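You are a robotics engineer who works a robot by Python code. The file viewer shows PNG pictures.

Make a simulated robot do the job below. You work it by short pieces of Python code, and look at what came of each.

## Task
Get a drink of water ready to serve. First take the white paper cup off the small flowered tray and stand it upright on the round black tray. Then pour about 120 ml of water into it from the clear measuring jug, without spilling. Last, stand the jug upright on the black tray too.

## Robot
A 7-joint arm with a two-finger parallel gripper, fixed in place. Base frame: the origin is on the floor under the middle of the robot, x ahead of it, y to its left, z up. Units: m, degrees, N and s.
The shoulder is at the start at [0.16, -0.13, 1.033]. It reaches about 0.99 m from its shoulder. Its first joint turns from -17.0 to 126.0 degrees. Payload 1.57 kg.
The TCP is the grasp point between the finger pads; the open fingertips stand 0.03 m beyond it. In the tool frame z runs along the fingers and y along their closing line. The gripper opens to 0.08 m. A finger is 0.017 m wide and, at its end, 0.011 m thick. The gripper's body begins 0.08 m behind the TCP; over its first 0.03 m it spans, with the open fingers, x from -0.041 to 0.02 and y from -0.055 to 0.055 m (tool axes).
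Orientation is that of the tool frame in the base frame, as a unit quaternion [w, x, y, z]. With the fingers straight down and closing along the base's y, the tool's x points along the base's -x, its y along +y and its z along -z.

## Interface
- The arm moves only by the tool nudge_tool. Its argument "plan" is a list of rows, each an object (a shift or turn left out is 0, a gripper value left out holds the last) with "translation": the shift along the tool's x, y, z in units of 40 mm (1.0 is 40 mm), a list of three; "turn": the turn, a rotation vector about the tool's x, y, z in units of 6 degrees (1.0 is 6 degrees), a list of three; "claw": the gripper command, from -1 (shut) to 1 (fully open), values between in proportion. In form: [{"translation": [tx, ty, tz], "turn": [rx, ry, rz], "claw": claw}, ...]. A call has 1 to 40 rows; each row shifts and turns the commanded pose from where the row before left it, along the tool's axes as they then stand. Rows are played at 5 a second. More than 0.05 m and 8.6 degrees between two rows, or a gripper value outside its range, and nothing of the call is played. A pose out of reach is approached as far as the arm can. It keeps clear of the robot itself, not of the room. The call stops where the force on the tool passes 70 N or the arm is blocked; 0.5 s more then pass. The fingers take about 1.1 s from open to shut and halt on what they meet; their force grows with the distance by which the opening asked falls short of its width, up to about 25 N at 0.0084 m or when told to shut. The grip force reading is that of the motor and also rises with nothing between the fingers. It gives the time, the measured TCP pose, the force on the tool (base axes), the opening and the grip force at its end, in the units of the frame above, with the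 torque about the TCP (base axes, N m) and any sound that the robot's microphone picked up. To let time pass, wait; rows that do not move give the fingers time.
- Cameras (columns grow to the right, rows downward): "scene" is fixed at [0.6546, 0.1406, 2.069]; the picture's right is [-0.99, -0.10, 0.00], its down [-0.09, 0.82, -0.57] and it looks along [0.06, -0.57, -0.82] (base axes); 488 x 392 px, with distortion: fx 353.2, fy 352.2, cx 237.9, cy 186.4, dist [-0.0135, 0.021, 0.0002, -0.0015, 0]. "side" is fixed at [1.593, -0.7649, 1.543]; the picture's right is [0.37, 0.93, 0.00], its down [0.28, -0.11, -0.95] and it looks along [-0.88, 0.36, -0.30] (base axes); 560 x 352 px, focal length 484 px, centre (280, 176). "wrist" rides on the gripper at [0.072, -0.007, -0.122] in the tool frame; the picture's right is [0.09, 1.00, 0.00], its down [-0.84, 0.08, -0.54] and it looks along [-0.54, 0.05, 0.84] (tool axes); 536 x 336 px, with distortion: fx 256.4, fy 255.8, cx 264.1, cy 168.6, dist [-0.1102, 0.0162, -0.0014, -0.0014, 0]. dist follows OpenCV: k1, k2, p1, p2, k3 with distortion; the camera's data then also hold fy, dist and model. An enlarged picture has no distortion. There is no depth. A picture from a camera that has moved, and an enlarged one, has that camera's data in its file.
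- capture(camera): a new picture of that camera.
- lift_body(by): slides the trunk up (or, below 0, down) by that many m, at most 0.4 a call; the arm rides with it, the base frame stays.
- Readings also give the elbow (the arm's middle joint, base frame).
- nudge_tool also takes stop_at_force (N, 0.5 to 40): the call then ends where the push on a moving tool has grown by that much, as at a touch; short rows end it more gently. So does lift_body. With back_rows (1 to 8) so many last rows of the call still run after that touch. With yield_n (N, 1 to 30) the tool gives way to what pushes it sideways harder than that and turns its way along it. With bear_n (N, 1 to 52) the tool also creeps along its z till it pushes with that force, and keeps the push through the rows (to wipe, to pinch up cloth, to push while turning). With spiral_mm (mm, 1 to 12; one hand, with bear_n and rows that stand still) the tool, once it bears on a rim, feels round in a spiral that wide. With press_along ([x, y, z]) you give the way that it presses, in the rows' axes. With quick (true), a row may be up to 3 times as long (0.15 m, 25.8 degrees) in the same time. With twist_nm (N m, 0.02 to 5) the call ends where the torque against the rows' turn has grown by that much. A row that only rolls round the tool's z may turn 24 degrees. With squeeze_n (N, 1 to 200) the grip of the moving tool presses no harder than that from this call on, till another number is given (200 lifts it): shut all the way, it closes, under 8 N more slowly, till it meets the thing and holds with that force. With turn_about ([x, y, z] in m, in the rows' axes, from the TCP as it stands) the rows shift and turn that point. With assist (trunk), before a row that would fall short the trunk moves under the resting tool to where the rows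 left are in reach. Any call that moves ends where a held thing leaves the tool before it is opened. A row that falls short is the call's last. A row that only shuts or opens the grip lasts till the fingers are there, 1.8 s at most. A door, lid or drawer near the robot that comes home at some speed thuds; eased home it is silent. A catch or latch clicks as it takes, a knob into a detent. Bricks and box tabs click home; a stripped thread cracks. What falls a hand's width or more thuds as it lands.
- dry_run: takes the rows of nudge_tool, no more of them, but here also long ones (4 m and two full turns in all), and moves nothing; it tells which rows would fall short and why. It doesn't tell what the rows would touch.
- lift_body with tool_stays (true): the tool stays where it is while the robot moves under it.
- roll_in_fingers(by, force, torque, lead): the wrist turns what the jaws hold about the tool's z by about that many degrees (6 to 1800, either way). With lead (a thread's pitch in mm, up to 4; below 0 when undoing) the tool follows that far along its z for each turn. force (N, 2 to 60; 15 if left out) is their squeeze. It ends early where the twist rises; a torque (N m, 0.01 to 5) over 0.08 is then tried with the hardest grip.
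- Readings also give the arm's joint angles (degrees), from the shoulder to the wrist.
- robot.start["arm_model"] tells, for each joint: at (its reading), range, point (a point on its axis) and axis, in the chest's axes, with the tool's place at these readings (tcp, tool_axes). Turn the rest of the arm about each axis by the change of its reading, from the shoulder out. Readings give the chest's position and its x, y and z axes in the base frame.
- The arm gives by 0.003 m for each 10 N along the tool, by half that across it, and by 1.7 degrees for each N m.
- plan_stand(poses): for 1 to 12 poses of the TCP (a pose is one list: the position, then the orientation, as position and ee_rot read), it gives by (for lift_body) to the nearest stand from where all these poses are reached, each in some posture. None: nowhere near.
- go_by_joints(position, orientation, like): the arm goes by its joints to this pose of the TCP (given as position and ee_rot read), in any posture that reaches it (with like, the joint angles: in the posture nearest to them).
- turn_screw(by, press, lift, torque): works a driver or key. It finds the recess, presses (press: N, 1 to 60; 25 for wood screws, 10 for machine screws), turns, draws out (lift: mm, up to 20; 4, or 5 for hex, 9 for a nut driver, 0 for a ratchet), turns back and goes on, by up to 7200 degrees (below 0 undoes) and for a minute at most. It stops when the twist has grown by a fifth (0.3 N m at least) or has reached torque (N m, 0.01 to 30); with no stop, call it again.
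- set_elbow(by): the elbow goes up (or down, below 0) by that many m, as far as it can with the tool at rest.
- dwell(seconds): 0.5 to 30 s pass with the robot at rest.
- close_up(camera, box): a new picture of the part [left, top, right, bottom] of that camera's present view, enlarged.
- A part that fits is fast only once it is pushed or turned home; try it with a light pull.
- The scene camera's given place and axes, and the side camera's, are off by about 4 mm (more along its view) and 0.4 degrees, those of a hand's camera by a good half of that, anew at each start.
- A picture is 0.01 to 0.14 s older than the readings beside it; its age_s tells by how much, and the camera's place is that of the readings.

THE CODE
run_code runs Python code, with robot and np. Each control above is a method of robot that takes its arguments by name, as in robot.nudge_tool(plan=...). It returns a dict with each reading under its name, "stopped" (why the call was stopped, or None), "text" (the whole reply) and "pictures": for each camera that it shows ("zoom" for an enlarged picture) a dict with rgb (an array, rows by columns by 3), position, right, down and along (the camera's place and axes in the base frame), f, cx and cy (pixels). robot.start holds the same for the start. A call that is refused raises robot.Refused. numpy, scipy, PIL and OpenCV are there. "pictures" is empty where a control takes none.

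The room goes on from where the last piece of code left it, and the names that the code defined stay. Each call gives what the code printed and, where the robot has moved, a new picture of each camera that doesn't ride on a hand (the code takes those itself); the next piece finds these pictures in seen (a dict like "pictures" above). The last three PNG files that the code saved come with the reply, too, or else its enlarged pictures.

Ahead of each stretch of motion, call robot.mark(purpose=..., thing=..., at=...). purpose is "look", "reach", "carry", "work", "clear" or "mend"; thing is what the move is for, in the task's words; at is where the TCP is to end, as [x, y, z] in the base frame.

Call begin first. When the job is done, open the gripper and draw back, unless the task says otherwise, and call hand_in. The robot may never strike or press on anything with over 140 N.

Request:
begin()

```text
The code runs in /workdir/runs/start0.
time: 0.0
position: [0.4332, -0.0128, 1.385]
ee_rot: [0.0, 0.001, 1.0, 0.001]
force: [-1.0, -0.3, -0.2]
wrist_torque: [-0.01, -0.02, 0.0]
grip_width: 0.0801
grasp_force: 0.0
joint angles: [9.6, -9.1, 25.4, 75.3, 4.2, 112.9, 17.2]
elbow: [0.1347, -0.1101, 1.4366]
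trunk travel left (down, up): [-0.608, 0.182]
chest position: [0.1607, -0.0004, 1.0335]
chest axes: [[1.0, -0.0004, -0.0003], [0.0004, 1.0, -0.0003], [0.0003, 0.0003, 1.0]]
at 0 s; pictures: scene, side
```

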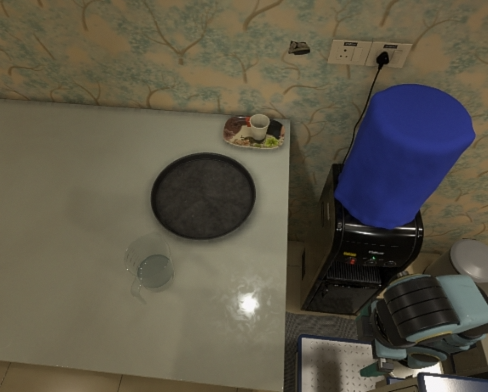

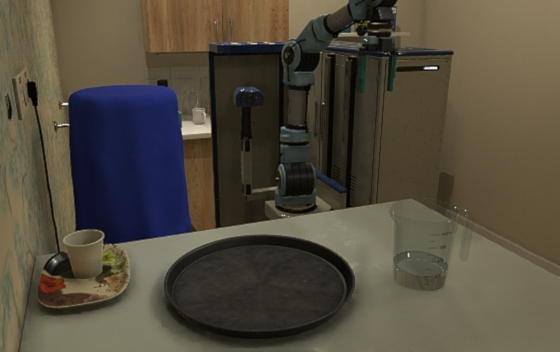

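```python
import json
from PIL import Image
print({k:(v if k not in('pictures',) else None) for k,v in robot.start.items()})
for k,p in robot.start['pictures'].items():
    print(k,{a:b for a,b in p.items() if a!='rgb'})
z1=robot.close_up(camera='side',box=[370,180,490,300])
z2=robot.close_up(camera='scene',box=[110,220,200,310])
z3=robot.close_up(camera='side',box=[25,210,145,320])
for z in (z1,z2,z3):
    p=z['pictures']['zoom'];print(p['rgb'].shape,{a:b for a,b in p.items() if a!='rgb'})
```

```text
{'stopped': None, 'text': 'time: 0.0\nposition: [0.4332, -0.0128, 1.385]\nee_rot: [0.0, 0.001, 1.0, 0.001]\nforce: [-1.0, -0.3, -0.2]\nwrist_torque: [-0.01, -0.02, 0.0]\ngrip_width: 0.0801\ngrasp_force: 0.0\njoint angles: [9.6, -9.1, 25.4, 75.3, 4.2, 112.9, 17.2]\nelbow: [0.1347, -0.1101, 1.4366]\ntrunk travel left (down, up): [-0.608, 0.182]\nchest position: [0.1607, -0.0004, 1.0335]\nchest axes: [[1.0, -0.0004, -0.0003], [0.0004, 1.0, -0.0003], [0.0003, 0.0003, 1.0]]', 'time': 0.0, 'position': [0.4332, -0.0128, 1.385], 'ee_rot': [0.0, 0.001, 1.0, 0.001], 'force': [-1.0, -0.3, -0.2], 'wrist_torque': [-0.01, -0.02, 0.0], 'grip_width': 0.0801, 'grasp_force': 0.0, 'joint angles': [9.6, -9.1, 25.4, 75.3, 4.2, 112.9, 17.2], 'elbow': [0.1347, -0.1101, 1.4366], 'trunk travel left (down, up)': [-0.608, 0.182], 'chest position': [0.1607, -0.0004, 1.0335], 'chest axes': [[1.0, -0.0004, -0.0003], [0.0004, 1.0, -0.0003], [0.0003, 0.0003, 1.0]], 'pictures': None, 'arm_model': {'at': [9.59, -9.1, 25.38, 75.28, 4.24, 112.9, 17.19], 'range': [[-15.0, 124.0], [-18.0, 155.0], [-147.0, 147.0], [2.0, 147.0], [-164.0, 164.0], [-115.0, 115.0], [-172.0, 172.0]], 'point': [[-0.0003, -0.1303, -0.0996], [-0.0003, -0.1303, 0.0004], [-0.0192, -0.1271, 0.1197], [-0.0261, -0.1091, 0.4037], [0.0591, -0.0798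, 0.4841], [0.2729, -0.0138, 0.5787], [0.2729, -0.0137, 0.5087]], 'axis': [[0.0003, 0.0003, -1.0], [0.1665, 0.986, 0.0003], [-0.1563, 0.0261, 0.9874], [-0.2669, 0.9614, -0.0676], [0.88, 0.2717, 0.3895], [-0.2952, 0.9554, 0.0004], [0.0003, 0.0005, -1.0]], 'slides': [False, False, False, False, False, False, False], 'tcp': [0.273, -0.0137, 0.3537], 'tool_axes': [[-1.0, 0.0005, -0.0003], [0.0005, 1.0, 0.0005], [0.0003, 0.0005, -1.0]]}}
scene {'position': array([0.6546, 0.1406, 2.069 ]), 'right': array([-0.9946, -0.1038,  0.    ]), 'down': array([-0.0853,  0.8175, -0.5696]), 'along': array([ 0.0591, -0.5665, -0.8219]), 'f': 353.2, 'cx': 237.9, 'cy': 186.4, 'fy': 352.2, 'dist': array([-0.0135,  0.021 ,  0.0002, -0.0015,  0.    ]), 'model': 'radial', 'age_s': 0.079}
wrist {'position': array([ 0.3609, -0.0192,  1.5081]), 'right': array([-0.091 ,  0.9958, -0.0012]), 'down': array([0.8368, 0.0772, 0.5421]), 'along': array([ 0.5399,  0.0483, -0.8403]), 'f': 256.4, 'cx': 264.1, 'cy': 168.6, 'fy': 255.8, 'dist': array([-0.1102,  0.0162, -0.0014, -0.0014,  0.    ]), 'model': 'radial', 'age_s': 0.035}
side {'position': array([ 1.593 , -0.7649,  1.543 ]), 'right': array([0.3731, 0.9278, 0.    ]), 'down': array([ 0.2827, -0.1137, -0.9524]), 'along': array([-0.8837,  0.3553, -0.3047]), 'f': 483.6, 'cx': 280.0, 'cy': 176.0, 'age_s': 0.099}
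(352, 560, 3) {'position': array([ 1.593 , -0.7649,  1.543 ]), 'right': array([0.3731, 0.9278, 0.    ]), 'down': array([ 0.2827, -0.1137, -0.9524]), 'along': array([-0.8837,  0.3553, -0.3047]), 'f': 1418.4, 'cx': -160.0, 'cy': -11.7, 'age_s': 0.099}
(392, 488, 3) {'position': array([0.6546, 0.1406, 2.069 ]), 'right': array([-0.9946, -0.1038,  0.    ]), 'down': array([-0.0853,  0.8175, -0.5696]), 'along': array([ 0.0591, -0.5665, -0.8219]), 'f': 1530.9, 'cx': 603.2, 'cy': -146.2, 'age_s': 0.079}
(352, 560, 3) {'position': array([ 1.593 , -0.7649,  1.543 ]), 'right': array([0.3731, 0.9278, 0.    ]), 'down': array([ 0.2827, -0.1137, -0.9524]), 'along': array([-0.8837,  0.3553, -0.3047]), 'f': 1547.4, 'cx': 896.0, 'cy': -108.8, 'age_s': 0.099}
at 0 s; pictures: 002_zoom.png, 003_zoom.png, 004_zoom.png
```

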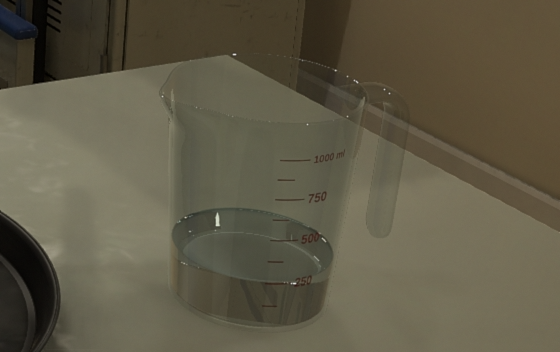

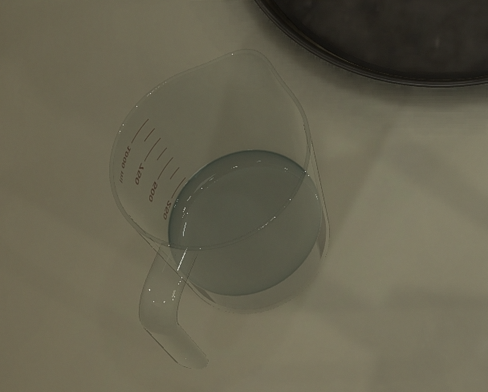

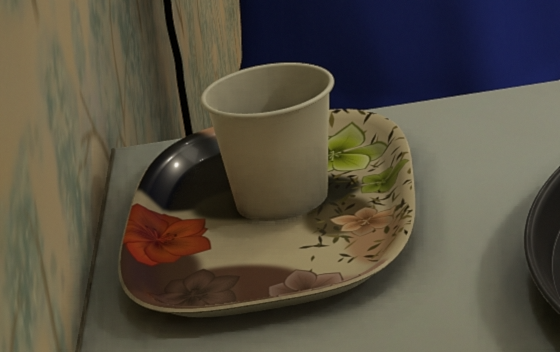

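```python
import cv2
from scipy.spatial.transform import Rotation as Rot
from scipy.optimize import least_squares
def zoom(cam,box):
    return robot.close_up(camera=cam,box=box)['pictures']['zoom']
def proj(p,P):
    P=np.atleast_2d(np.array(P,float))-p['position']
    x=P@p['right'];y=P@p['down'];z=P@p['along']
    x=x/z;y=y/z
    if p.get('dist') is not None:
        k1,k2,p1,p2,k3=p['dist'];r2=x*x+y*y
        s=1+k1*r2+k2*r2**2+k3*r2**3
        x,y=x*s+2*p1*x*y+p2*(r2+2*x*x),y*s+p1*(r2+2*y*y)+2*p2*x*y
    return np.c_[p['f']*x+p['cx'],p.get('fy',p['f'])*y+p['cy']]
def ray(p,uv):
    uv=np.array(uv,float)
    if p.get('dist') is not None:
        K=np.array([[p['f'],0,p['cx']],[0,p.get('fy',p['f']),p['cy']],[0,0,1]])
        x,y=cv2.undistortPoints(uv.reshape(1,1,2),K,np.array(p['dist'])).ravel()
    else:
        x=(uv[0]-p['cx'])/p['f'];y=(uv[1]-p['cy'])/p.get('fy',p['f'])
    d=x*p['right']+y*p['down']+p['along'];return d/np.linalg.norm(d)
def onz(p,uv,z):
    d=ray(p,uv);return p['position']+d*(z-p['position'][2])/d[2]
def tri(*obs):
    A=np.zeros((3,3));b=np.zeros(3)
    for p,uv in obs:
        d=ray(p,uv);M=np.eye(3)-np.outer(d,d);A+=M;b+=M@p['position']
    X=np.linalg.solve(A,b)
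    return X,[np.round(proj(p,X)[0]-uv,1) for p,uv in obs]
def show(p,name,s=2,curves=(),gain=1.0,stretch=False):
    im=p['rgb'].astype(float)
    if stretch:
        lo,hi=np.percentile(im,[2,99.5]);im=(im-lo)/(hi-lo)*255
    im=np.clip(im*gain,0,255).astype(np.uint8)
    im=cv2.resize(im,None,fx=s,fy=s,interpolation=cv2.INTER_CUBIC)
    for c in curves:
        uv=(proj(p,c)+0.5)*s-0.5
        for u in uv:
            if abs(u).max()<1e4: cv2.circle(im,(int(round(u[0])),int(round(u[1]))),1,(255,0,0),-1)
    Image.fromarray(im).save(name)
S0=robot.start['pictures']
sj=z1['pictures']['zoom'];cj=z2['pictures']['zoom'];sc=z3['pictures']['zoom']
cc=zoom('scene',[215,100,295,164])
show(cc,'a.png');show(S0['wrist'],'b.png');show(S0['scene'],'c.png',gain=1.4)
```

```text
at 0 s; pictures: a.png, b.png, c.png
```

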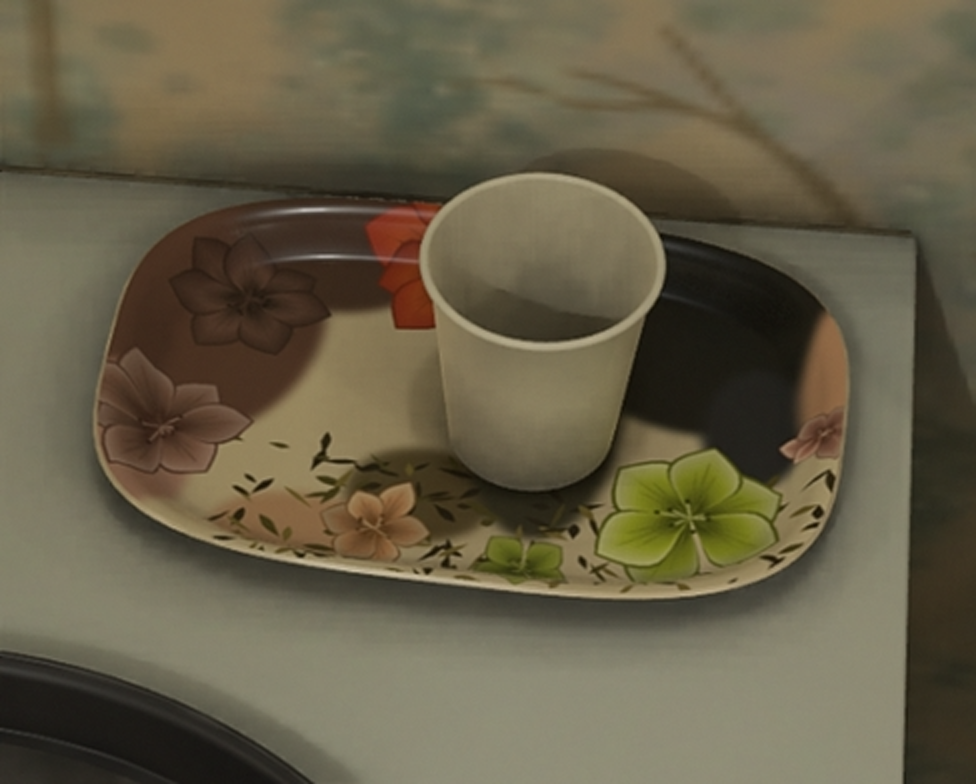

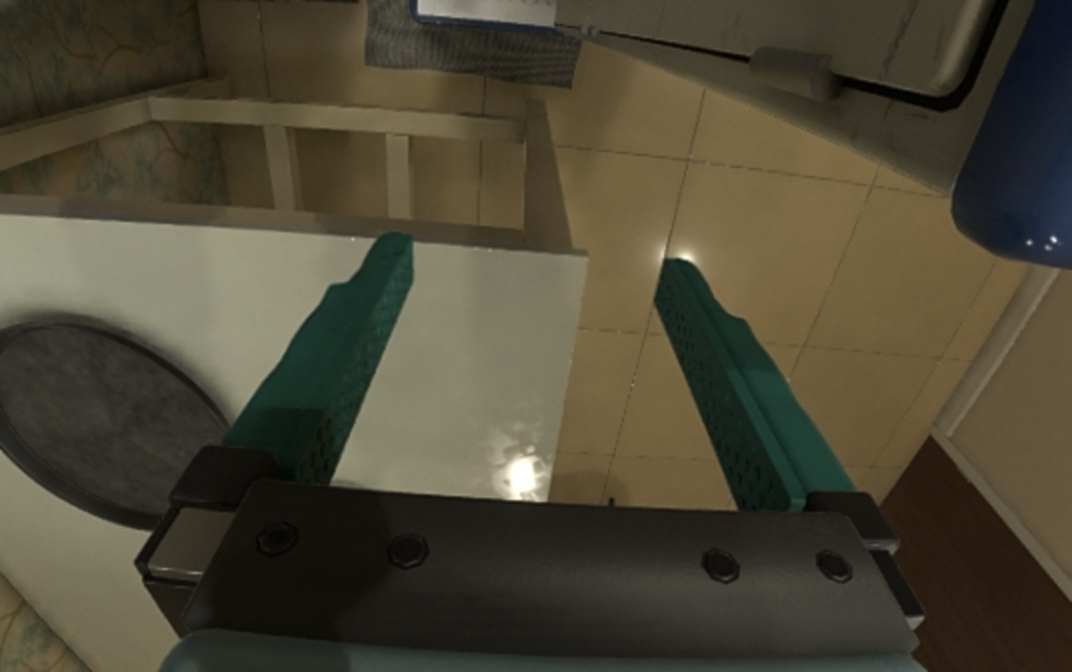

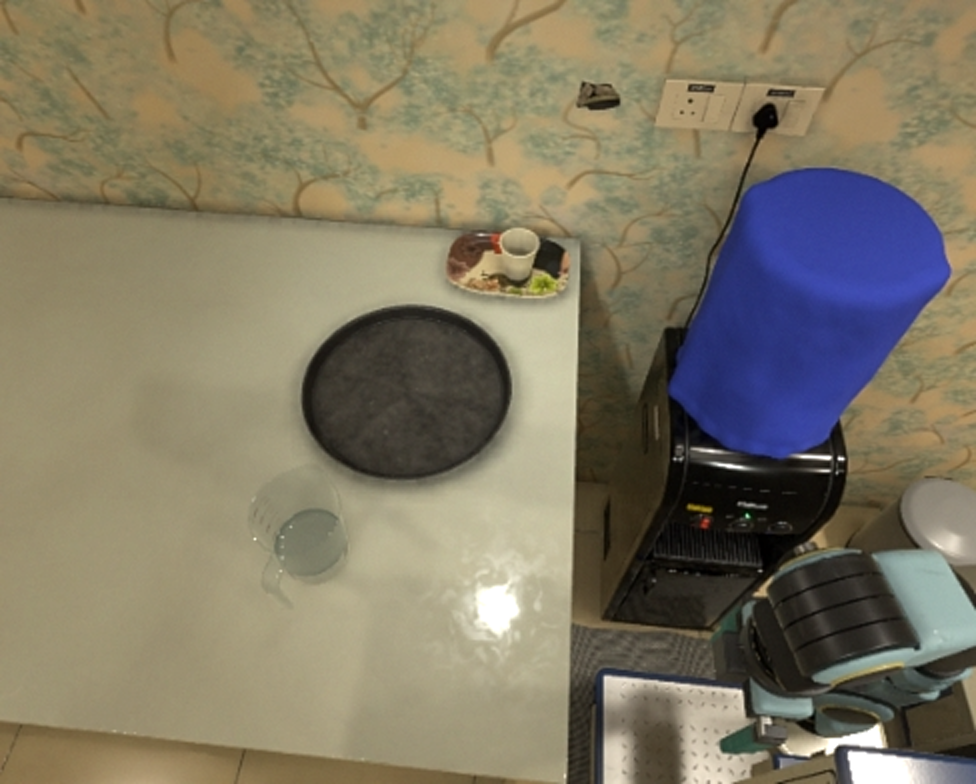

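```python
show(sc,'a.png')
ct=zoom('scene',[140,145,268,248]);st=zoom('side',[155,220,365,352])
show(ct,'b.png',gain=1.8);show(st,'c.png',gain=1.8)
```

```text
at 0 s; pictures: a.png, b.png, c.png
```

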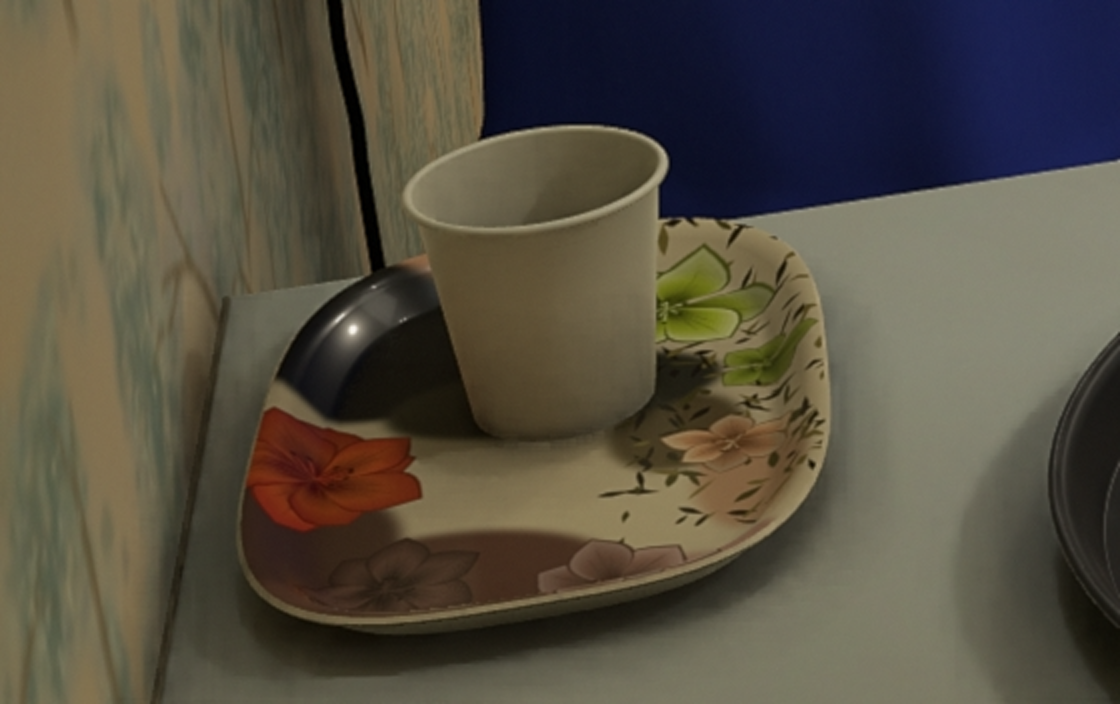

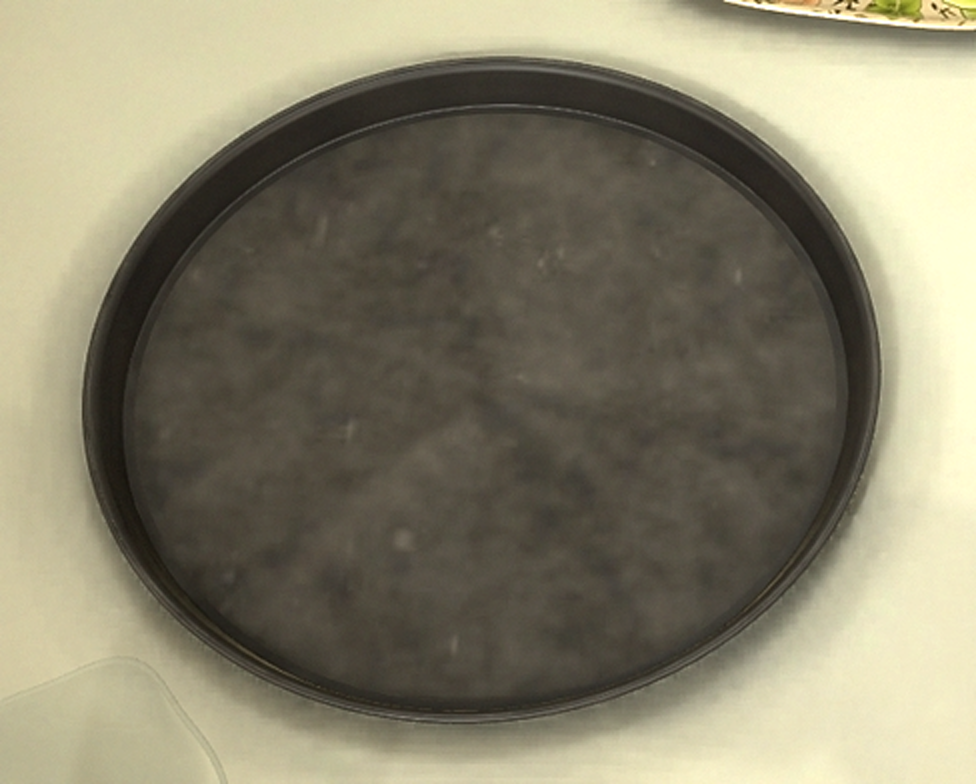

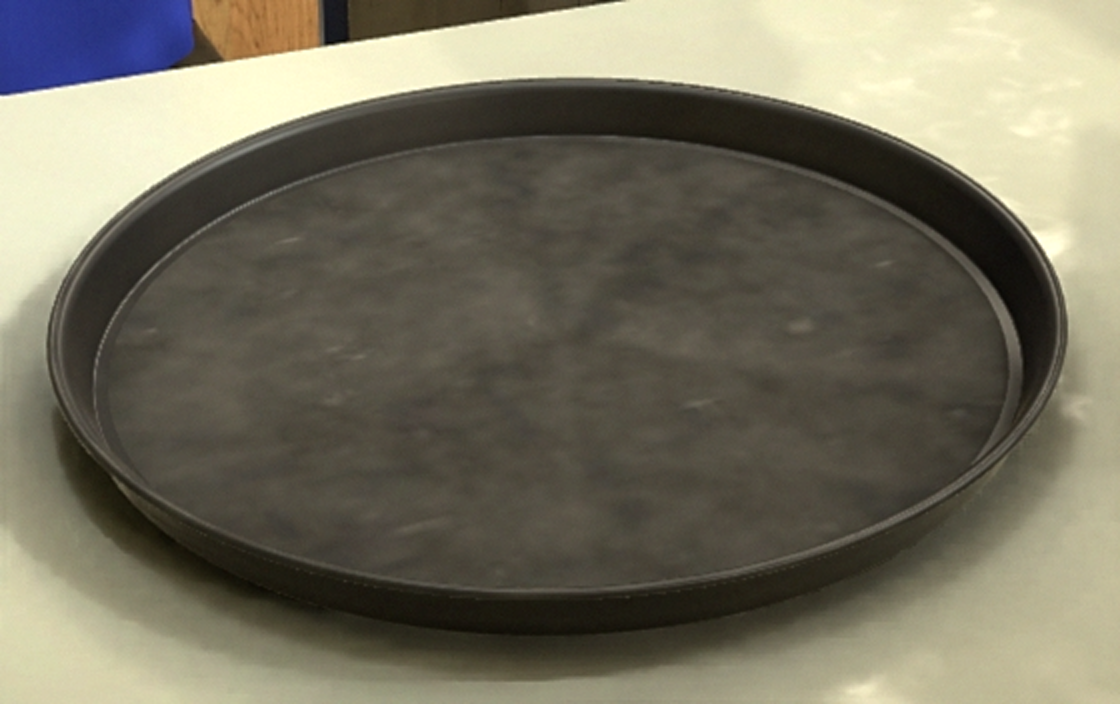

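```python
show(sj,'a.png',stretch=True)
q=dict(cj);im=cj['rgb'].astype(float);q['rgb']=np.clip((im-55)*3.2,0,255).astype(np.uint8)
show(q,'b.png',s=3)
```

```text
at 0 s; pictures: a.png, b.png
```

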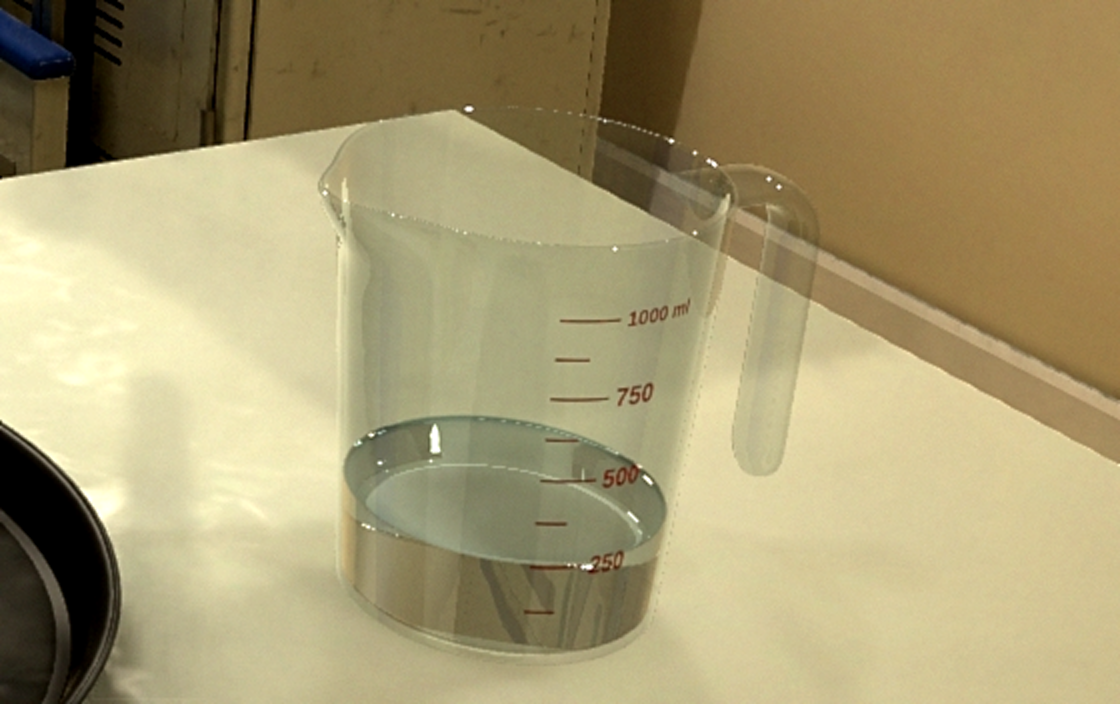

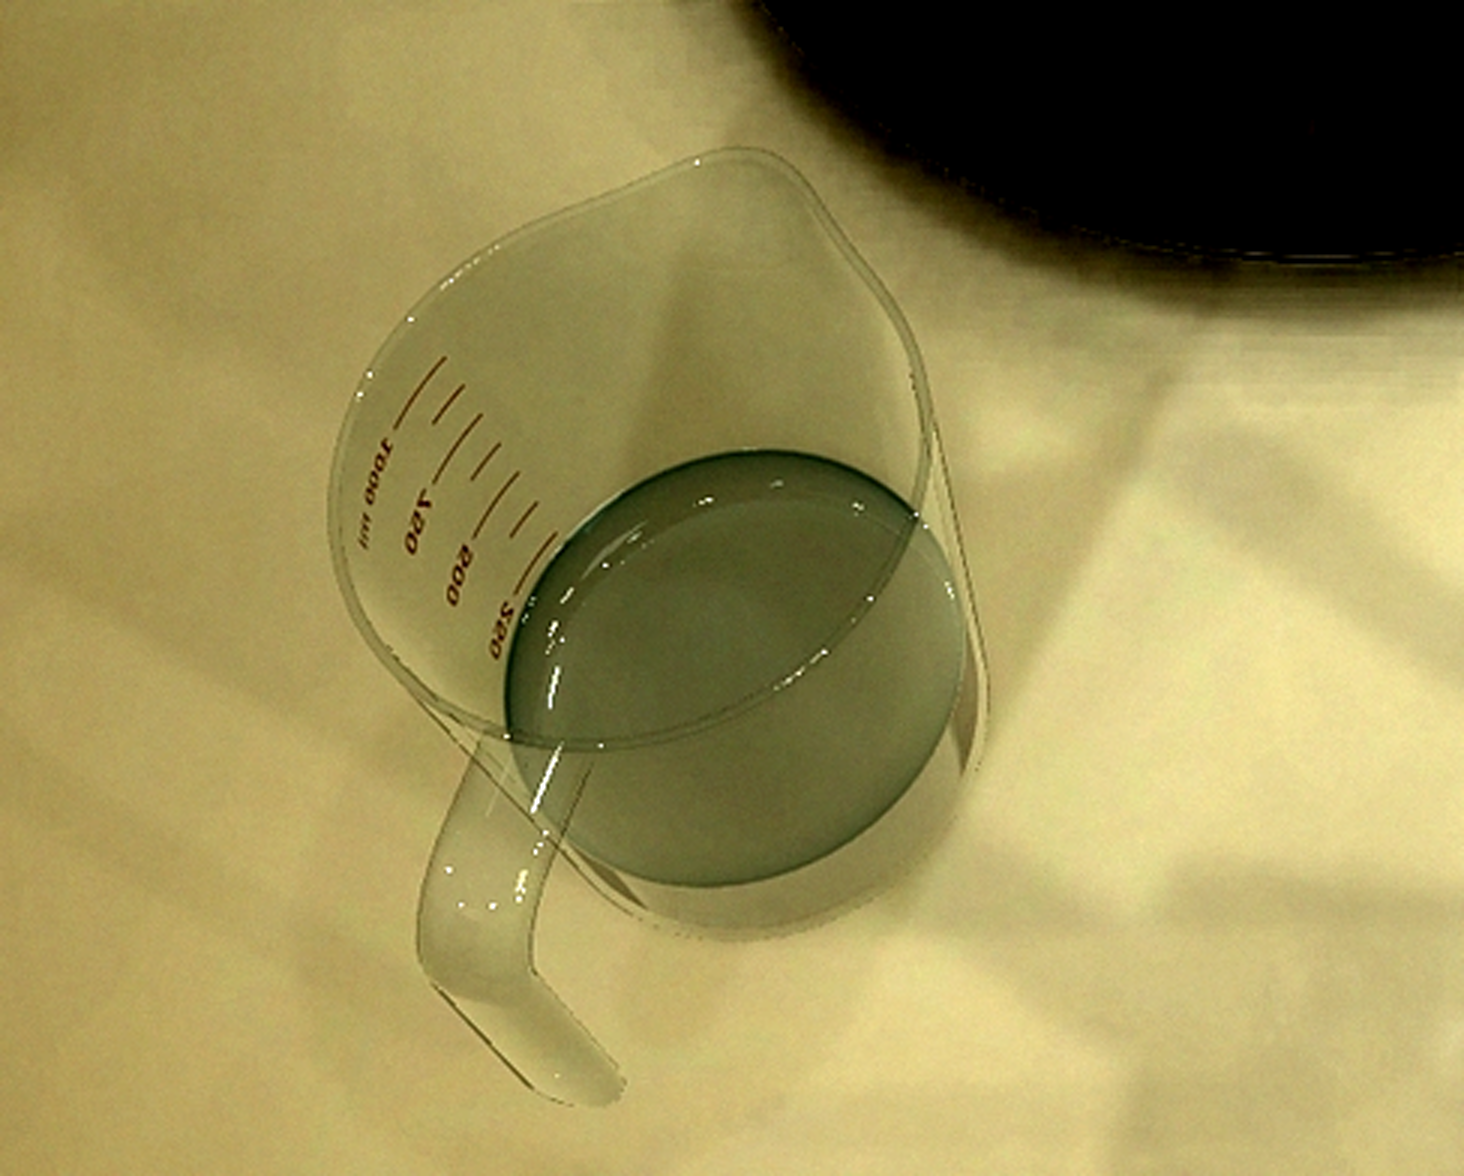

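```python
np.set_printoptions(precision=4,suppress=True,linewidth=150)
def U(pts,s): return (np.array(pts,float)+0.5)/s-0.5
def circ(c,r,n=90):
    t=np.linspace(0,2*np.pi,n,endpoint=False);return np.c_[c[0]+r*np.cos(t),c[1]+r*np.sin(t),np.full(n,c[2])]
def cdist(p,curve,uv):
    c=proj(p,curve);a=c;b=np.roll(c,-1,0);out=[]
    for u in uv:
        d=b-a;t=np.clip(((u-a)*d).sum(1)/(d*d).sum(1),0,1);q=a+t[:,None]*d
        e=np.linalg.norm(q-u,axis=1);i=e.argmin();out.append(e[i]*np.sign(d[i,0]*(u-a[i])[1]-d[i,1]*(u-a[i])[0]))
    return np.array(out)
def fitcirc(obs,x0):
    f=lambda x:np.concatenate([cdist(p,circ(x[:3],x[3],200),uv) for p,uv in obs])
    r=least_squares(f,x0,x_scale=0.001);return r.x,np.round(r.fun,1)
# table corners
print('corner wall',tri((cc,U([915,236],2)),(sc,U([225,297],2))))
print('corner near',tri((S0['wrist'],U([587,256],2)),(sj,U([455,110],2))))
print('flower brown',tri((cc,U([248,302],2)),(sc,U([388,592],2))))
print('flower peach',tri((cc,U([375,525],2)),(sc,U([730,444],2))))
print('flower green',tri((cc,U([688,517],2)),(sc,U([665,312],2))))
print('tray spot',tri((ct,U([403,540],2)),(st,U([800,326],2))))
print('tray spot',tri((ct,U([350,429],2)),(st,U([700,405],2))))
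print('tray spot',tri((ct,U([322,228],2)),(st,U([428,525],2))))
c0=tri((cc,U([543,261],2)),(sc,U([536,180],2)));print(c0)
cup_rim,e=fitcirc([(cc,U([[420,260],[545,172],[666,266],[545,350],[455,200],[635,205],[632,325],[455,322]],2)),(sc,U([[403,200],[580,124],[669,162],[490,236],[470,145],[600,217]],2))],[*c0[0],0.035]);print('cup rim',cup_rim,e)
cup_bot,e=fitcirc([(cc,U([[535,491],[480,478],[590,474],[458,457]],2)),(sc,U([[535,441],[485,432],[600,431],[645,405]],2))],[*(c0[0]-[0,0,.08]),0.025]);print('cup bot',cup_bot,e)
t0=tri((ct,U([485,380],2)),(st,U([560,300],2)))[0]
tray_rim,e=fitcirc([(ct,U([[83,410],[510,57],[881,375],[450,724],[200,168],[800,181],[800,581],[200,648]],2)),(st,U([[47,345],[570,77],[1068,325],[550,599],[250,135],[900,144]],2))],[*t0,0.18]);print('tray rim',tray_rim,e)
tray_fl,e=fitcirc([(ct,U([[124,415],[510,104],[848,390],[250,190]],2)),(st,U([[94,385],[570,135],[1022,365],[250,203]],2))],[*t0,0.16]);print('tray floor',tray_fl,e)
j0=tri((cj,U([735,668],3)),(sj,U([505,491],2)))[0]
jw,e=fitcirc([(cj,U([[504,695],[765,449],[966,640],[700,887]],3)),(sj,U([[344,467],[460,415],[667,512],[570,567],[400,537]],2))],[*j0,0.05]);print('water',jw,e)
jr,e=fitcirc([(cj,U([[328,510],[357,393],[408,317],[380,665],[580,753],[800,688],[900,573],[933,430]],3)),(sj,U([[520,106],[620,121],[700,152],[737,195],[690,239],[600,249],[500,240]],2))],[*(j0+[0,0,.1]),0.06]);print('jug rim',jr,e)
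jb,e=fitcirc([(cj,U([[735,942],[640,918],[900,890],[978,770]],3)),(sj,U([[338,575],[400,633],[530,663],[620,650],[655,615]],2))],[*(j0-[0,0,.03]),0.05]);print('jug bot',jb,e)
print('spout',tri((cj,U([765,151],3)),(sj,U([319,186],2))))
print('handle end',tri((cj,U([585,1085],3)),(sj,U([757,465],2))))
mk_s=[[560,321],[555,360],[551,399],[546,440],[541,481],[536,523],[531,567]]
mk_c=[[446,357],[465,384],[482,413],[501,442],[519,471],[538,501],[556,533]]
for a,b in zip(mk_s,mk_c): print('mark',tri((cj,U(b,3)),(sj,U(a,2))))
```

```text
corner wall (array([ 0.553 , -0.8979,  1.0705]), [array([ 2. , -5.7]), array([4.7, 3.6])])
corner near (array([0.5492, 0.0529, 1.0684]), [array([0.5, 0.4]), array([-1.4,  0.3])])
flower brown (array([ 0.7659, -0.8432,  1.0724]), [array([ 2.1, -5.2]), array([5.3, 3.6])])
flower peach (array([ 0.7166, -0.7513,  1.0726]), [array([ 2. , -4.3]), array([4. , 2.7])])
flower green (array([ 0.6207, -0.7649,  1.0726]), [array([ 2. , -4.6]), array([3.8, 2.7])])
tray spot (array([ 0.8584, -0.4163,  1.0735]), [array([ 1.8, -2.1]), array([3. , 1.2])])
tray spot (array([ 0.8918, -0.4692,  1.073 ]), [array([ 1.4, -1.6]), array([2.5, 1.1])])
tray spot (array([ 0.9253, -0.5751,  1.0742]), [array([ 0.9, -1.2]), array([1.9, 1. ])])
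(array([ 0.6716, -0.796 ,  1.1467]), [array([ 1.9, -5.1]), array([4.2, 3.2])])
cup rim [ 0.6715 -0.7945  1.1473  0.0373] [ 1.4 -3.4 -2.3  3.4 -3.2 -4.4  1.6  3.9  5.7  4.3 -5.5 -1.5  5.2 -3.5]
cup bot [ 0.6715 -0.7949  1.0812  0.0341] [ 2.3  2.  -1.6 -1.3  1.4 -0.1  0.9 -3.5]
tray rim [ 0.8353 -0.4974  1.0924  0.1752] [ 0.  -1.9 -2.4  1.1 -1.1 -4.9  0.5  4.7  3.9  2.7 -3.5 -0.9  4.  -1.9]
tray floor [ 0.8349 -0.4993  1.075   0.1602] [ 1.8 -2.9 -1.7 -1.9  2.1  1.  -0.5  1.4]
water [ 0.9271 -0.209   1.1046  0.0505] [ 0.8 -1.6 -1.6  0.6  1.2  2.  -1.2 -0.1  1.5]
jug rim [ 0.9265 -0.2071  1.2141  0.0598] [ 0.7  0.4  0.1  1.2 -0.2  1.3  0.4 -1.3  0.8  0.6 -0.5 -2.9  0.1  0.  -0.1]
jug bot [ 0.9262 -0.2083  1.0703  0.0505] [ 0.3  0.7  1.2 -2.   0.9  0.2 -0.4 -0.1 -0.9]
spout (array([ 0.9152, -0.2788,  1.2158]), [array([ 2.5, -2.3]), array([3.2, 0.9])])
handle end (array([ 0.9384, -0.1158,  1.1008]), [array([-0.1,  0.2]), array([-0.2, -0.1])])
mark (array([ 0.9783, -0.2364,  1.1905]), [array([ 1.4, -1. ]), array([1.7, 0.3])])
mark (array([ 0.9775, -0.2363,  1.1775]), [array([ 1.2, -0.9]), array([1.5, 0.3])])
mark (array([ 0.9769, -0.2357,  1.1644]), [array([ 1.2, -0.9]), array([1.5, 0.3])])
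mark (array([ 0.9761, -0.2354,  1.1503]), [array([ 1.2, -0.9]), array([1.5, 0.3])])
mark (array([ 0.9753, -0.235 ,  1.1362]), [array([ 1.2, -0.9]), array([1.5, 0.3])])
mark (array([ 0.9744, -0.2345,  1.1214]), [array([ 1.2, -0.9]), array([1.5, 0.3])])
mark (array([ 0.9736, -0.2338,  1.1057]), [array([ 1.4, -1. ]), array([1.8, 0.4])])
at 0 s; pictures: none, as the robot has not moved
```

```python
sh=zoom('side',[320,0,440,100]);ch=zoom('scene',[340,290,460,392])
P0=np.array(robot.start['position'])
def Rq(q): return Rot.from_quat([q[1],q[2],q[3],q[0]]).as_matrix()
def qR(R):
    q=Rot.from_matrix(R).as_quat();return [q[3],q[0],q[1],q[2]]
R0=Rq(robot.start['ee_rot'])
def tips(P,R,w):
    L=[[x,s*(w/2+t),0.03] for x in(-.0085,.0085) for s in(-1,1) for t in (0,.011)]
    return P+np.array(L)@R.T
show(sh,'a.png',curves=[tips(P0,R0,.08),[S0['wrist']['position']]],gain=2);show(ch,'b.png',curves=[tips(P0,R0,.08)],gain=2)
show(S0['wrist'],'c.png',curves=[tips(P0,R0,.08),circ(tray_rim[:3],tray_rim[3])],gain=1.5)
print(onz(S0['scene'],[420,117],1.35),onz(S0['scene'],[420,117],1.38),tri((S0['scene'],[420,116]),(S0['side'],[122,92])))
```

```text
[ 0.2093 -0.6522  1.35  ] [ 0.2279 -0.6191  1.38  ] (array([ 0.2053, -0.6651,  1.3532]), [array([ 1. , -2.8]), array([2.2, 2.3])])
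at 0 s; pictures: a.png, b.png, c.png
```

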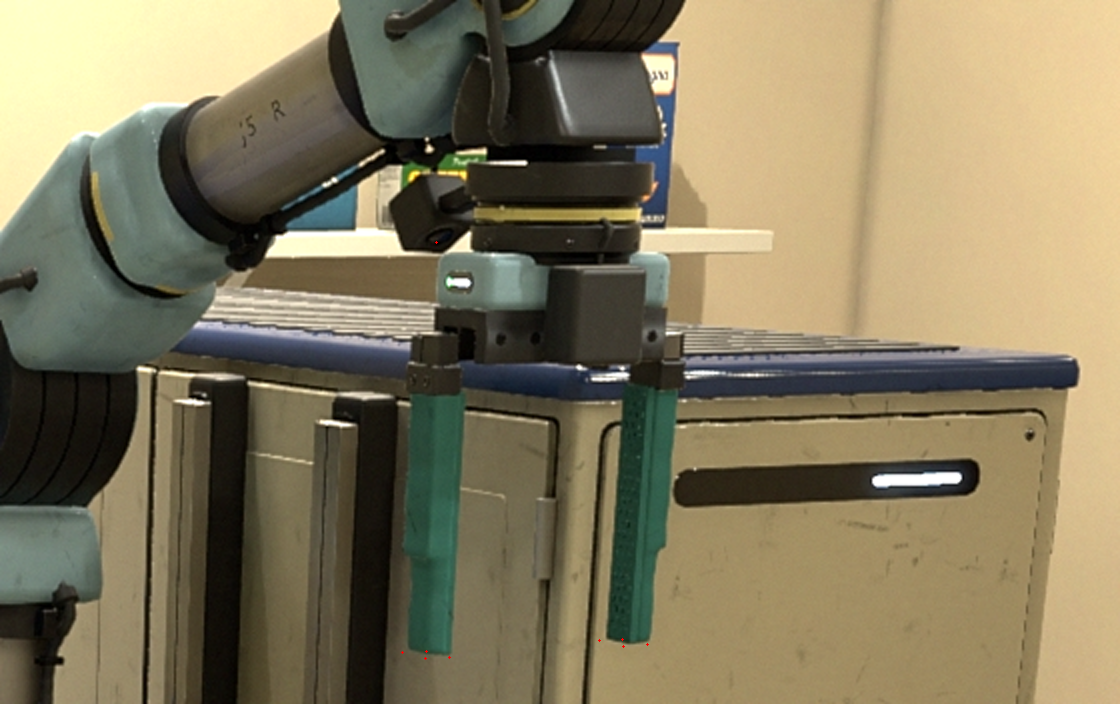

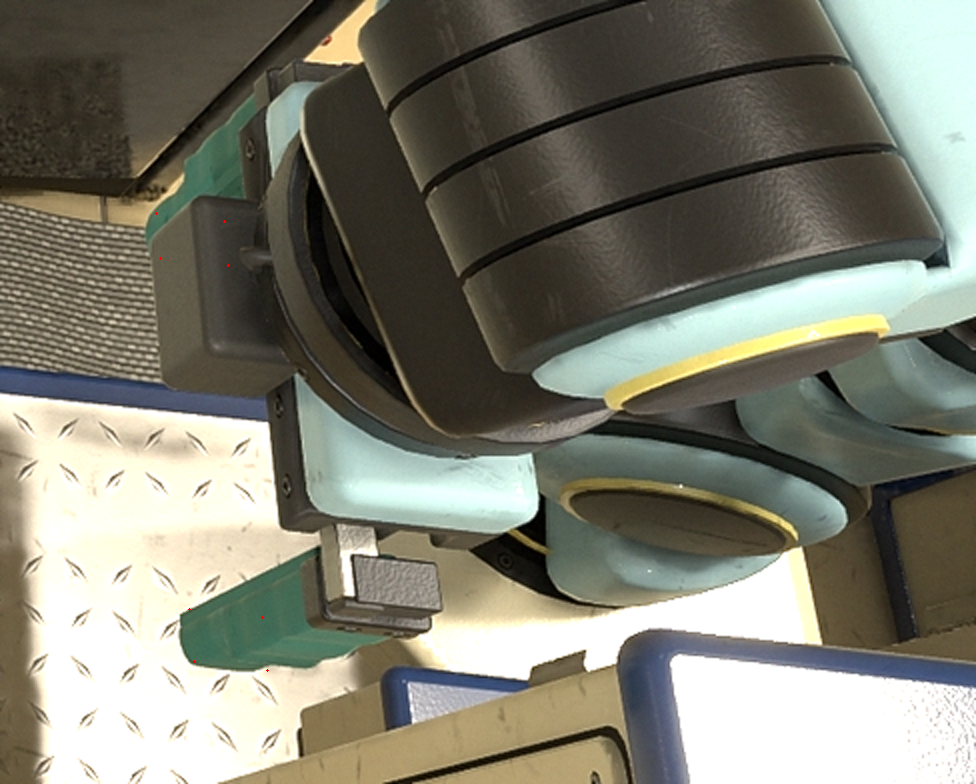

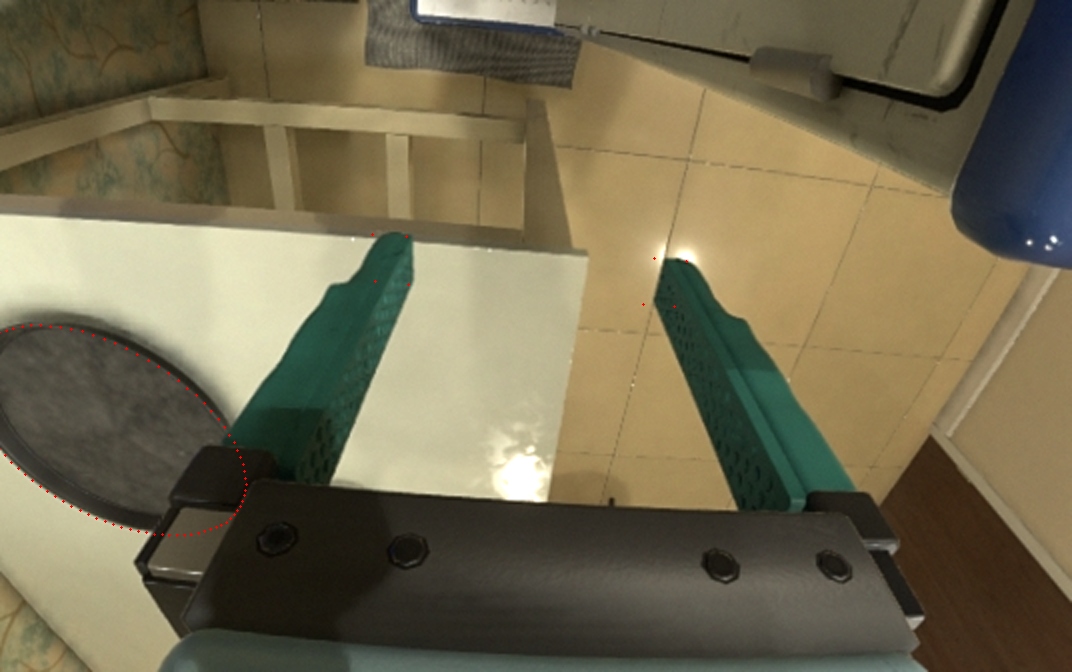

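```python
from scipy.spatial.transform import Slerp, RotationSpline
from scipy.interpolate import CubicSpline, PchipInterpolator
JC=np.array([0.9266,-0.2080]);ha=np.radians(82);hd=np.array([np.cos(ha),np.sin(ha),0]);hn=np.array([hd[1],-hd[0],0])
def onplane(p,uv,P,n):
    d=ray(p,uv);return p['position']+d*((P-p['position'])@n)/(d@n)
J0=np.array([*JC,1.07])
for nm,uv in dict(end=[757,475],inl=[733,440],outl=[782,452],inm=[750,330],outm=[803,335],inu=[767,225],outu=[819,235],top=[745,165],spout=[319,186],spb=[340,245]).items():
    X=onplane(sj,U(uv,2),J0,hn)-J0;print(nm,round(X@hd,4),round(X[2],4))
for nm,uv in dict(a=[445,830],b=[550,850],c=[478,745],d=[590,765]).items():
    X=onz(cj,U(uv,3),1.205)-J0;print(nm,round(X@hd,4),round(X@hn,4))
X=onz(cj,U([765,151],3),1.2141)-[*jr[:3]];print(X,np.degrees(np.arctan2(-X[1],-X[0])))
def RT(yaw,pitch,roll=0):
    y,p=np.radians([yaw,pitch])
    z=np.array([np.cos(y)*np.cos(p),np.sin(y)*np.cos(p),-np.sin(p)]);yy=np.array([-np.sin(y),np.cos(y),0])
    return np.c_[np.cross(yy,z),yy,z]@Rot.from_euler('z',roll,degrees=True).as_matrix()
def rows_from(P,R,poses,claw=None):
    rows=[]
    for i,(p,r) in enumerate(poses):
        row={'translation':(R.T@(p-P)/0.04).tolist(),'turn':(Rot.from_matrix(R.T@r).as_rotvec(degrees=True)/6).tolist()}
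        if claw is not None:
            c=claw[i] if hasattr(claw,'__len__') else claw
            if c is not None: row['claw']=float(c)
        rows.append(row);P,R=p,r
    return rows
def bez(pts,t):
    pts=[np.array(p,float) for p in pts]
    while len(pts)>1: pts=[a*(1-t)+b*t for a,b in zip(pts[:-1],pts[1:])]
    return pts[0]
def retime(fn,dp=0.035,da=6.5,ramp=3):
    ts=np.linspace(0,1,400);ps=[fn(t) for t in ts]
    d=[max(np.linalg.norm(b[0]-a[0])/dp,np.degrees(Rot.from_matrix(a[1].T@b[1]).magnitude())/da,1e-9) for a,b in zip(ps[:-1],ps[1:])]
    s=np.r_[0,np.cumsum(d)];n=int(np.ceil(s[-1]+ramp))
    v=np.array([min(1,(i+1)/(ramp+1),(n-i)/(ramp+1)) for i in range(n)]);u=np.cumsum(v)/v.sum()*s[-1]
    return [fn(min(1,np.interp(x,s,ts))) for x in u]
def sstep(t,a,b):
    x=np.clip((t-a)/(b-a),0,1);return x*x*(3-2*x)
def slerp(Ra,Rb,t): return Ra@Rot.from_rotvec(Rot.from_matrix(Ra.T@Rb).as_rotvec()*t).as_matrix()
def curve(pts,Ra,Rb,ra=0,rb=1,**k): return retime(lambda t:(bez(pts,t),slerp(Ra,Rb,sstep(t,ra,rb))),**k)
AM=robot.start['arm_model']
def fk(q,chest=np.array(robot.start['chest position'])):
    R=np.eye(3);t=np.zeros(3);pts=[]
    for i in range(7):
        p=np.array(AM['point'][i]);a=np.array(AM['axis'][i]);pts.append(R@p+t+chest)
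        Ri=Rot.from_rotvec(a*np.radians(q[i]-AM['at'][i])).as_matrix()
        t=R@(p-Ri@p)+t;R=R@Ri
    return R@np.array(AM['tcp'])+t+chest,R@np.array(AM['tool_axes']).T,np.array(pts)
def ik(P,R,q0,dz=0):
    ch=np.array(robot.start['chest position'])+[0,0,dz];rg=np.array(AM['range'])
    def f(q):
        p,r,_=fk(q,ch);return np.r_[(p-P)*1000,Rot.from_matrix(r.T@R).as_rotvec(degrees=True)*3,(q-q0)*0.02]
    r=least_squares(f,np.clip(q0,rg[:,0]+.1,rg[:,1]-.1),bounds=(rg[:,0],rg[:,1]));return r.x,np.linalg.norm(r.fun[:6]),fk(r.x,ch)[2]
Rc=RT(-55,45);Pc=np.array([0.6715,-0.795,1.117]);Ppre=Pc-Rc[:,2]*0.10
path=curve([P0,[0.56,-0.25,1.385],Ppre-Rc[:,2]*0.14,Ppre],R0,Rc,0,0.85)
print(len(path));print(robot.dry_run(plan=rows_from(P0,R0,path+[(Pc,Rc)]))['text'])
q=np.array(AM['at'])
for i,(p,r) in enumerate(path+[(Pc,Rc)]):
    q,e,pts=ik(p,r,q)
    if i%4==0 or i>=len(path)-1: print(p,q.round(0),round(e,1),pts[3],pts[5])
```

```text
end 0.0927 0.0277
inl 0.0819 0.0419
outl 0.1011 0.0352
inm 0.0831 0.0815
outm 0.1033 0.0775
inu 0.0845 0.1184
outu 0.1043 0.1129
top 0.0737 0.1401
spout -0.0747 0.1473
spb -0.0661 0.1269
a 0.0771 0.0097
b 0.0759 -0.0114
c 0.0599 0.0103
d 0.0584 -0.0123
[-0.0096 -0.0708 -0.    ] 82.31230225456217
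26
every row is in reach
[ 0.4372 -0.0204  1.385 ] [ 10.  -9.  25.  76.   4. 112.  16.] 0.0 [ 0.1349 -0.1099  1.4372] [ 0.4371 -0.0208  1.61  ]
[ 0.4809 -0.1229  1.3793] [ 16.  -7.  15.  76.   0. 108.   3.] 0.0 [ 0.1501 -0.1174  1.4382] [ 0.469  -0.1166  1.6039]
[ 0.5198 -0.2535  1.3619] [23. -5.  6. 78. -3. 95. -3.] 0.0 [ 0.1635 -0.1279  1.4386] [ 0.4785 -0.2252  1.5813]
[ 0.549  -0.3852  1.3355] [30. -2. -1. 81. -5. 76. -3.] 0.0 [ 0.1838 -0.1453  1.4376] [ 0.4788 -0.323   1.54  ]
[ 0.5734 -0.5157  1.2998] [35.  5. -7. 83. -4. 56.  2.] 0.0 [ 0.2205 -0.1789  1.4312] [ 0.486  -0.4158  1.4815]
[ 0.5981 -0.642   1.2518] [ 41.  18. -10.  78.  -1.  41.   6.] 0.0 [ 0.276  -0.239   1.4063] [ 0.5068 -0.5143  1.413 ]
[ 0.6276 -0.7318  1.1936] [47. 32. -8. 66.  3. 38.  2.] 0.0 [ 0.323  -0.3124  1.3569] [ 0.5363 -0.6015  1.3527]
[ 0.6309 -0.7371  1.1877] [47. 33. -8. 65.  3. 38.  1.] 0.0 [ 0.3266 -0.3174  1.3521] [ 0.5397 -0.6067  1.3468]
[ 0.6715 -0.795   1.117 ] [49. 47. -7. 50.  4. 38.  1.] 0.0 [ 0.3673 -0.3753  1.2812] [ 0.5802 -0.6646  1.2761]
at 0 s; pictures: scene, side
```

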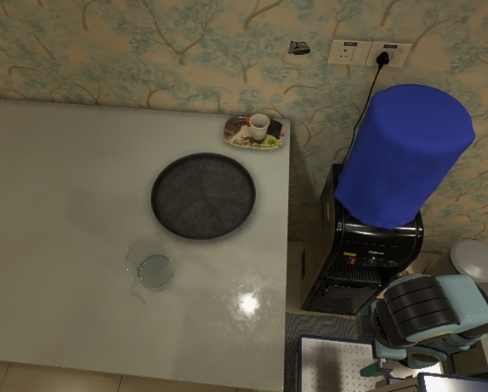

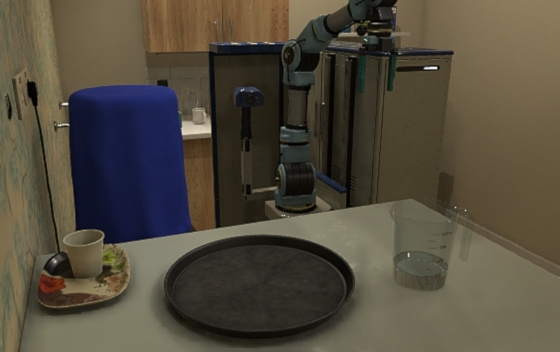

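```python
CP,CR=P0.copy(),R0.copy();LAST=None
def go(poses,claw=None,quiet=False,**k):
    global CP,CR,LAST
    r=robot.nudge_tool(plan=rows_from(CP,CR,poses,claw),**k);LAST=r
    CP,CR=poses[-1][0].copy(),poses[-1][1].copy()
    if not quiet: print(r['text'])
    print('err mm',(np.array(r['position'])-CP)*1000,'deg',Rot.from_matrix(Rq(r['ee_rot'])@CR.T).as_rotvec(degrees=True).round(2),'stopped',r['stopped'])
    if r['stopped']: CP,CR=np.array(r['position']),Rq(r['ee_rot'])
    return r
Ppre=Pc-Rc[:,2]*0.11
path=curve([P0,[0.56,-0.25,1.385],Ppre-Rc[:,2]*0.14,Ppre],R0,Rc,0,0.85,dp=0.042)
robot.mark(purpose='reach',thing='white paper cup',at=Pc.tolist())
r=go(path)
w1=robot.capture(camera='wrist')['pictures']['wrist']
show(w1,'a.png',curves=[circ(cup_rim[:3],cup_rim[3]),circ([*cup_rim[:2],1.0725],0.027)],gain=1.3)
```

```text
time: 5.0
position: [0.6292, -0.7315, 1.1959]
ee_rot: [0.34, 0.425, 0.82, -0.178]
force: [-0.6, 0.2, 0.6]
wrist_torque: [-0.02, 0.04, 0.01]
grip_width: 0.0801
grasp_force: 0.2
joint angles: [46.6, 31.7, -8.0, 64.9, 2.9, 38.6, 1.6]
elbow: [0.3243, -0.3098, 1.3546]
joints allow a turn about the tool's z of: [200.0, -200.0]
trunk travel left (down, up): [-0.608, 0.182]
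chest position: [0.1604, -0.0011, 1.0332]
chest axes: [[1.0, -0.0001, -0.0005], [0.0001, 1.0, 0.0004], [0.0005, -0.0004, 1.0]]
err mm [ 2.3138 -0.2151  1.1183] deg [-0.2   0.06  0.14] stopped None
at 5 s; pictures: scene, side, a.png
```

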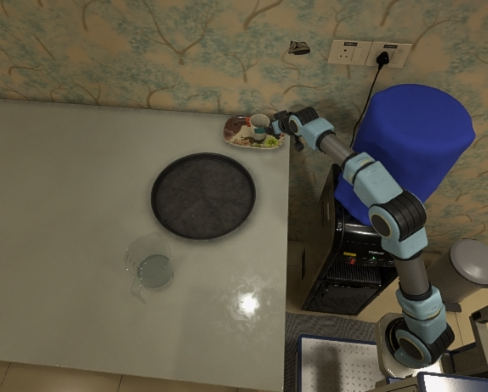

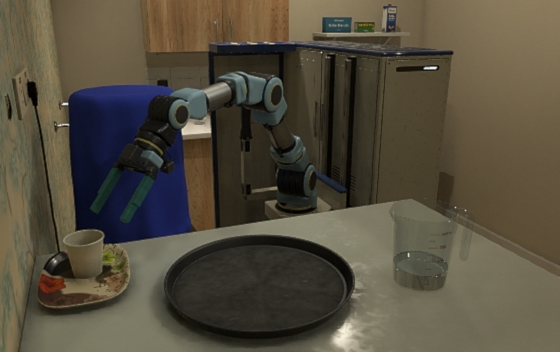

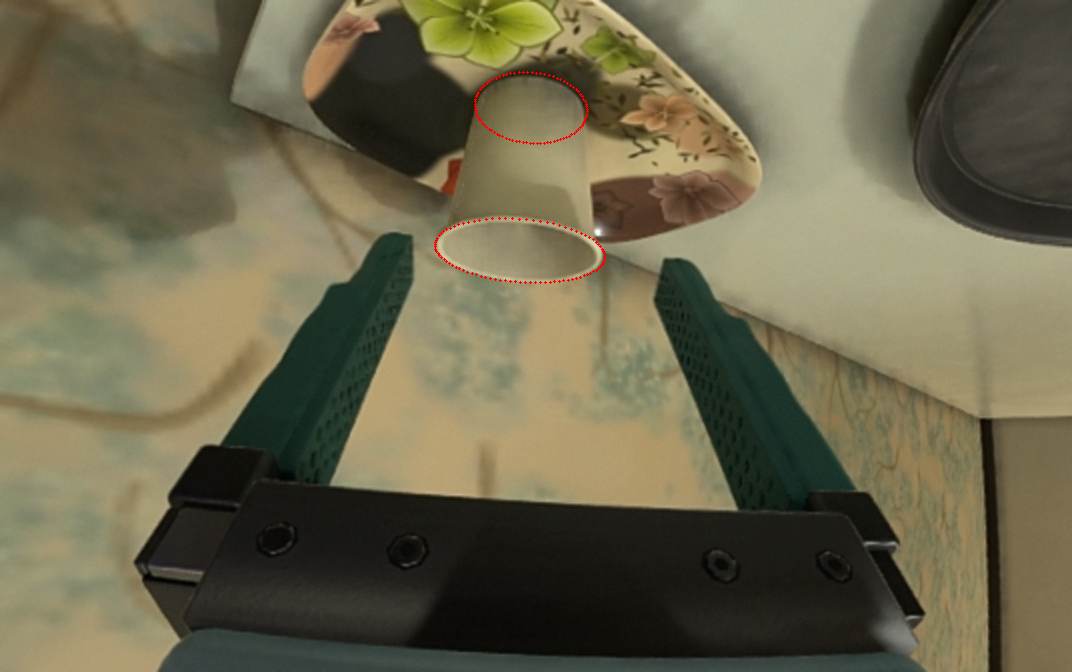

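```python
def meas(): return np.array(LAST['position']),Rq(LAST['ee_rot'])
P,R=meas()
s2=zoom('side',[50,170,170,290]);c2=zoom('scene',[225,98,305,162]);w2=zoom('wrist',[190,20,330,155])
show(s2,'a.png',curves=[tips(P,R,.083)],gain=1.8);show(c2,'b.png',curves=[tips(P,R,.083)],gain=1.5);show(w2,'c.png',gain=1.3)
```

```text
at 5 s; pictures: a.png, b.png, c.png
```

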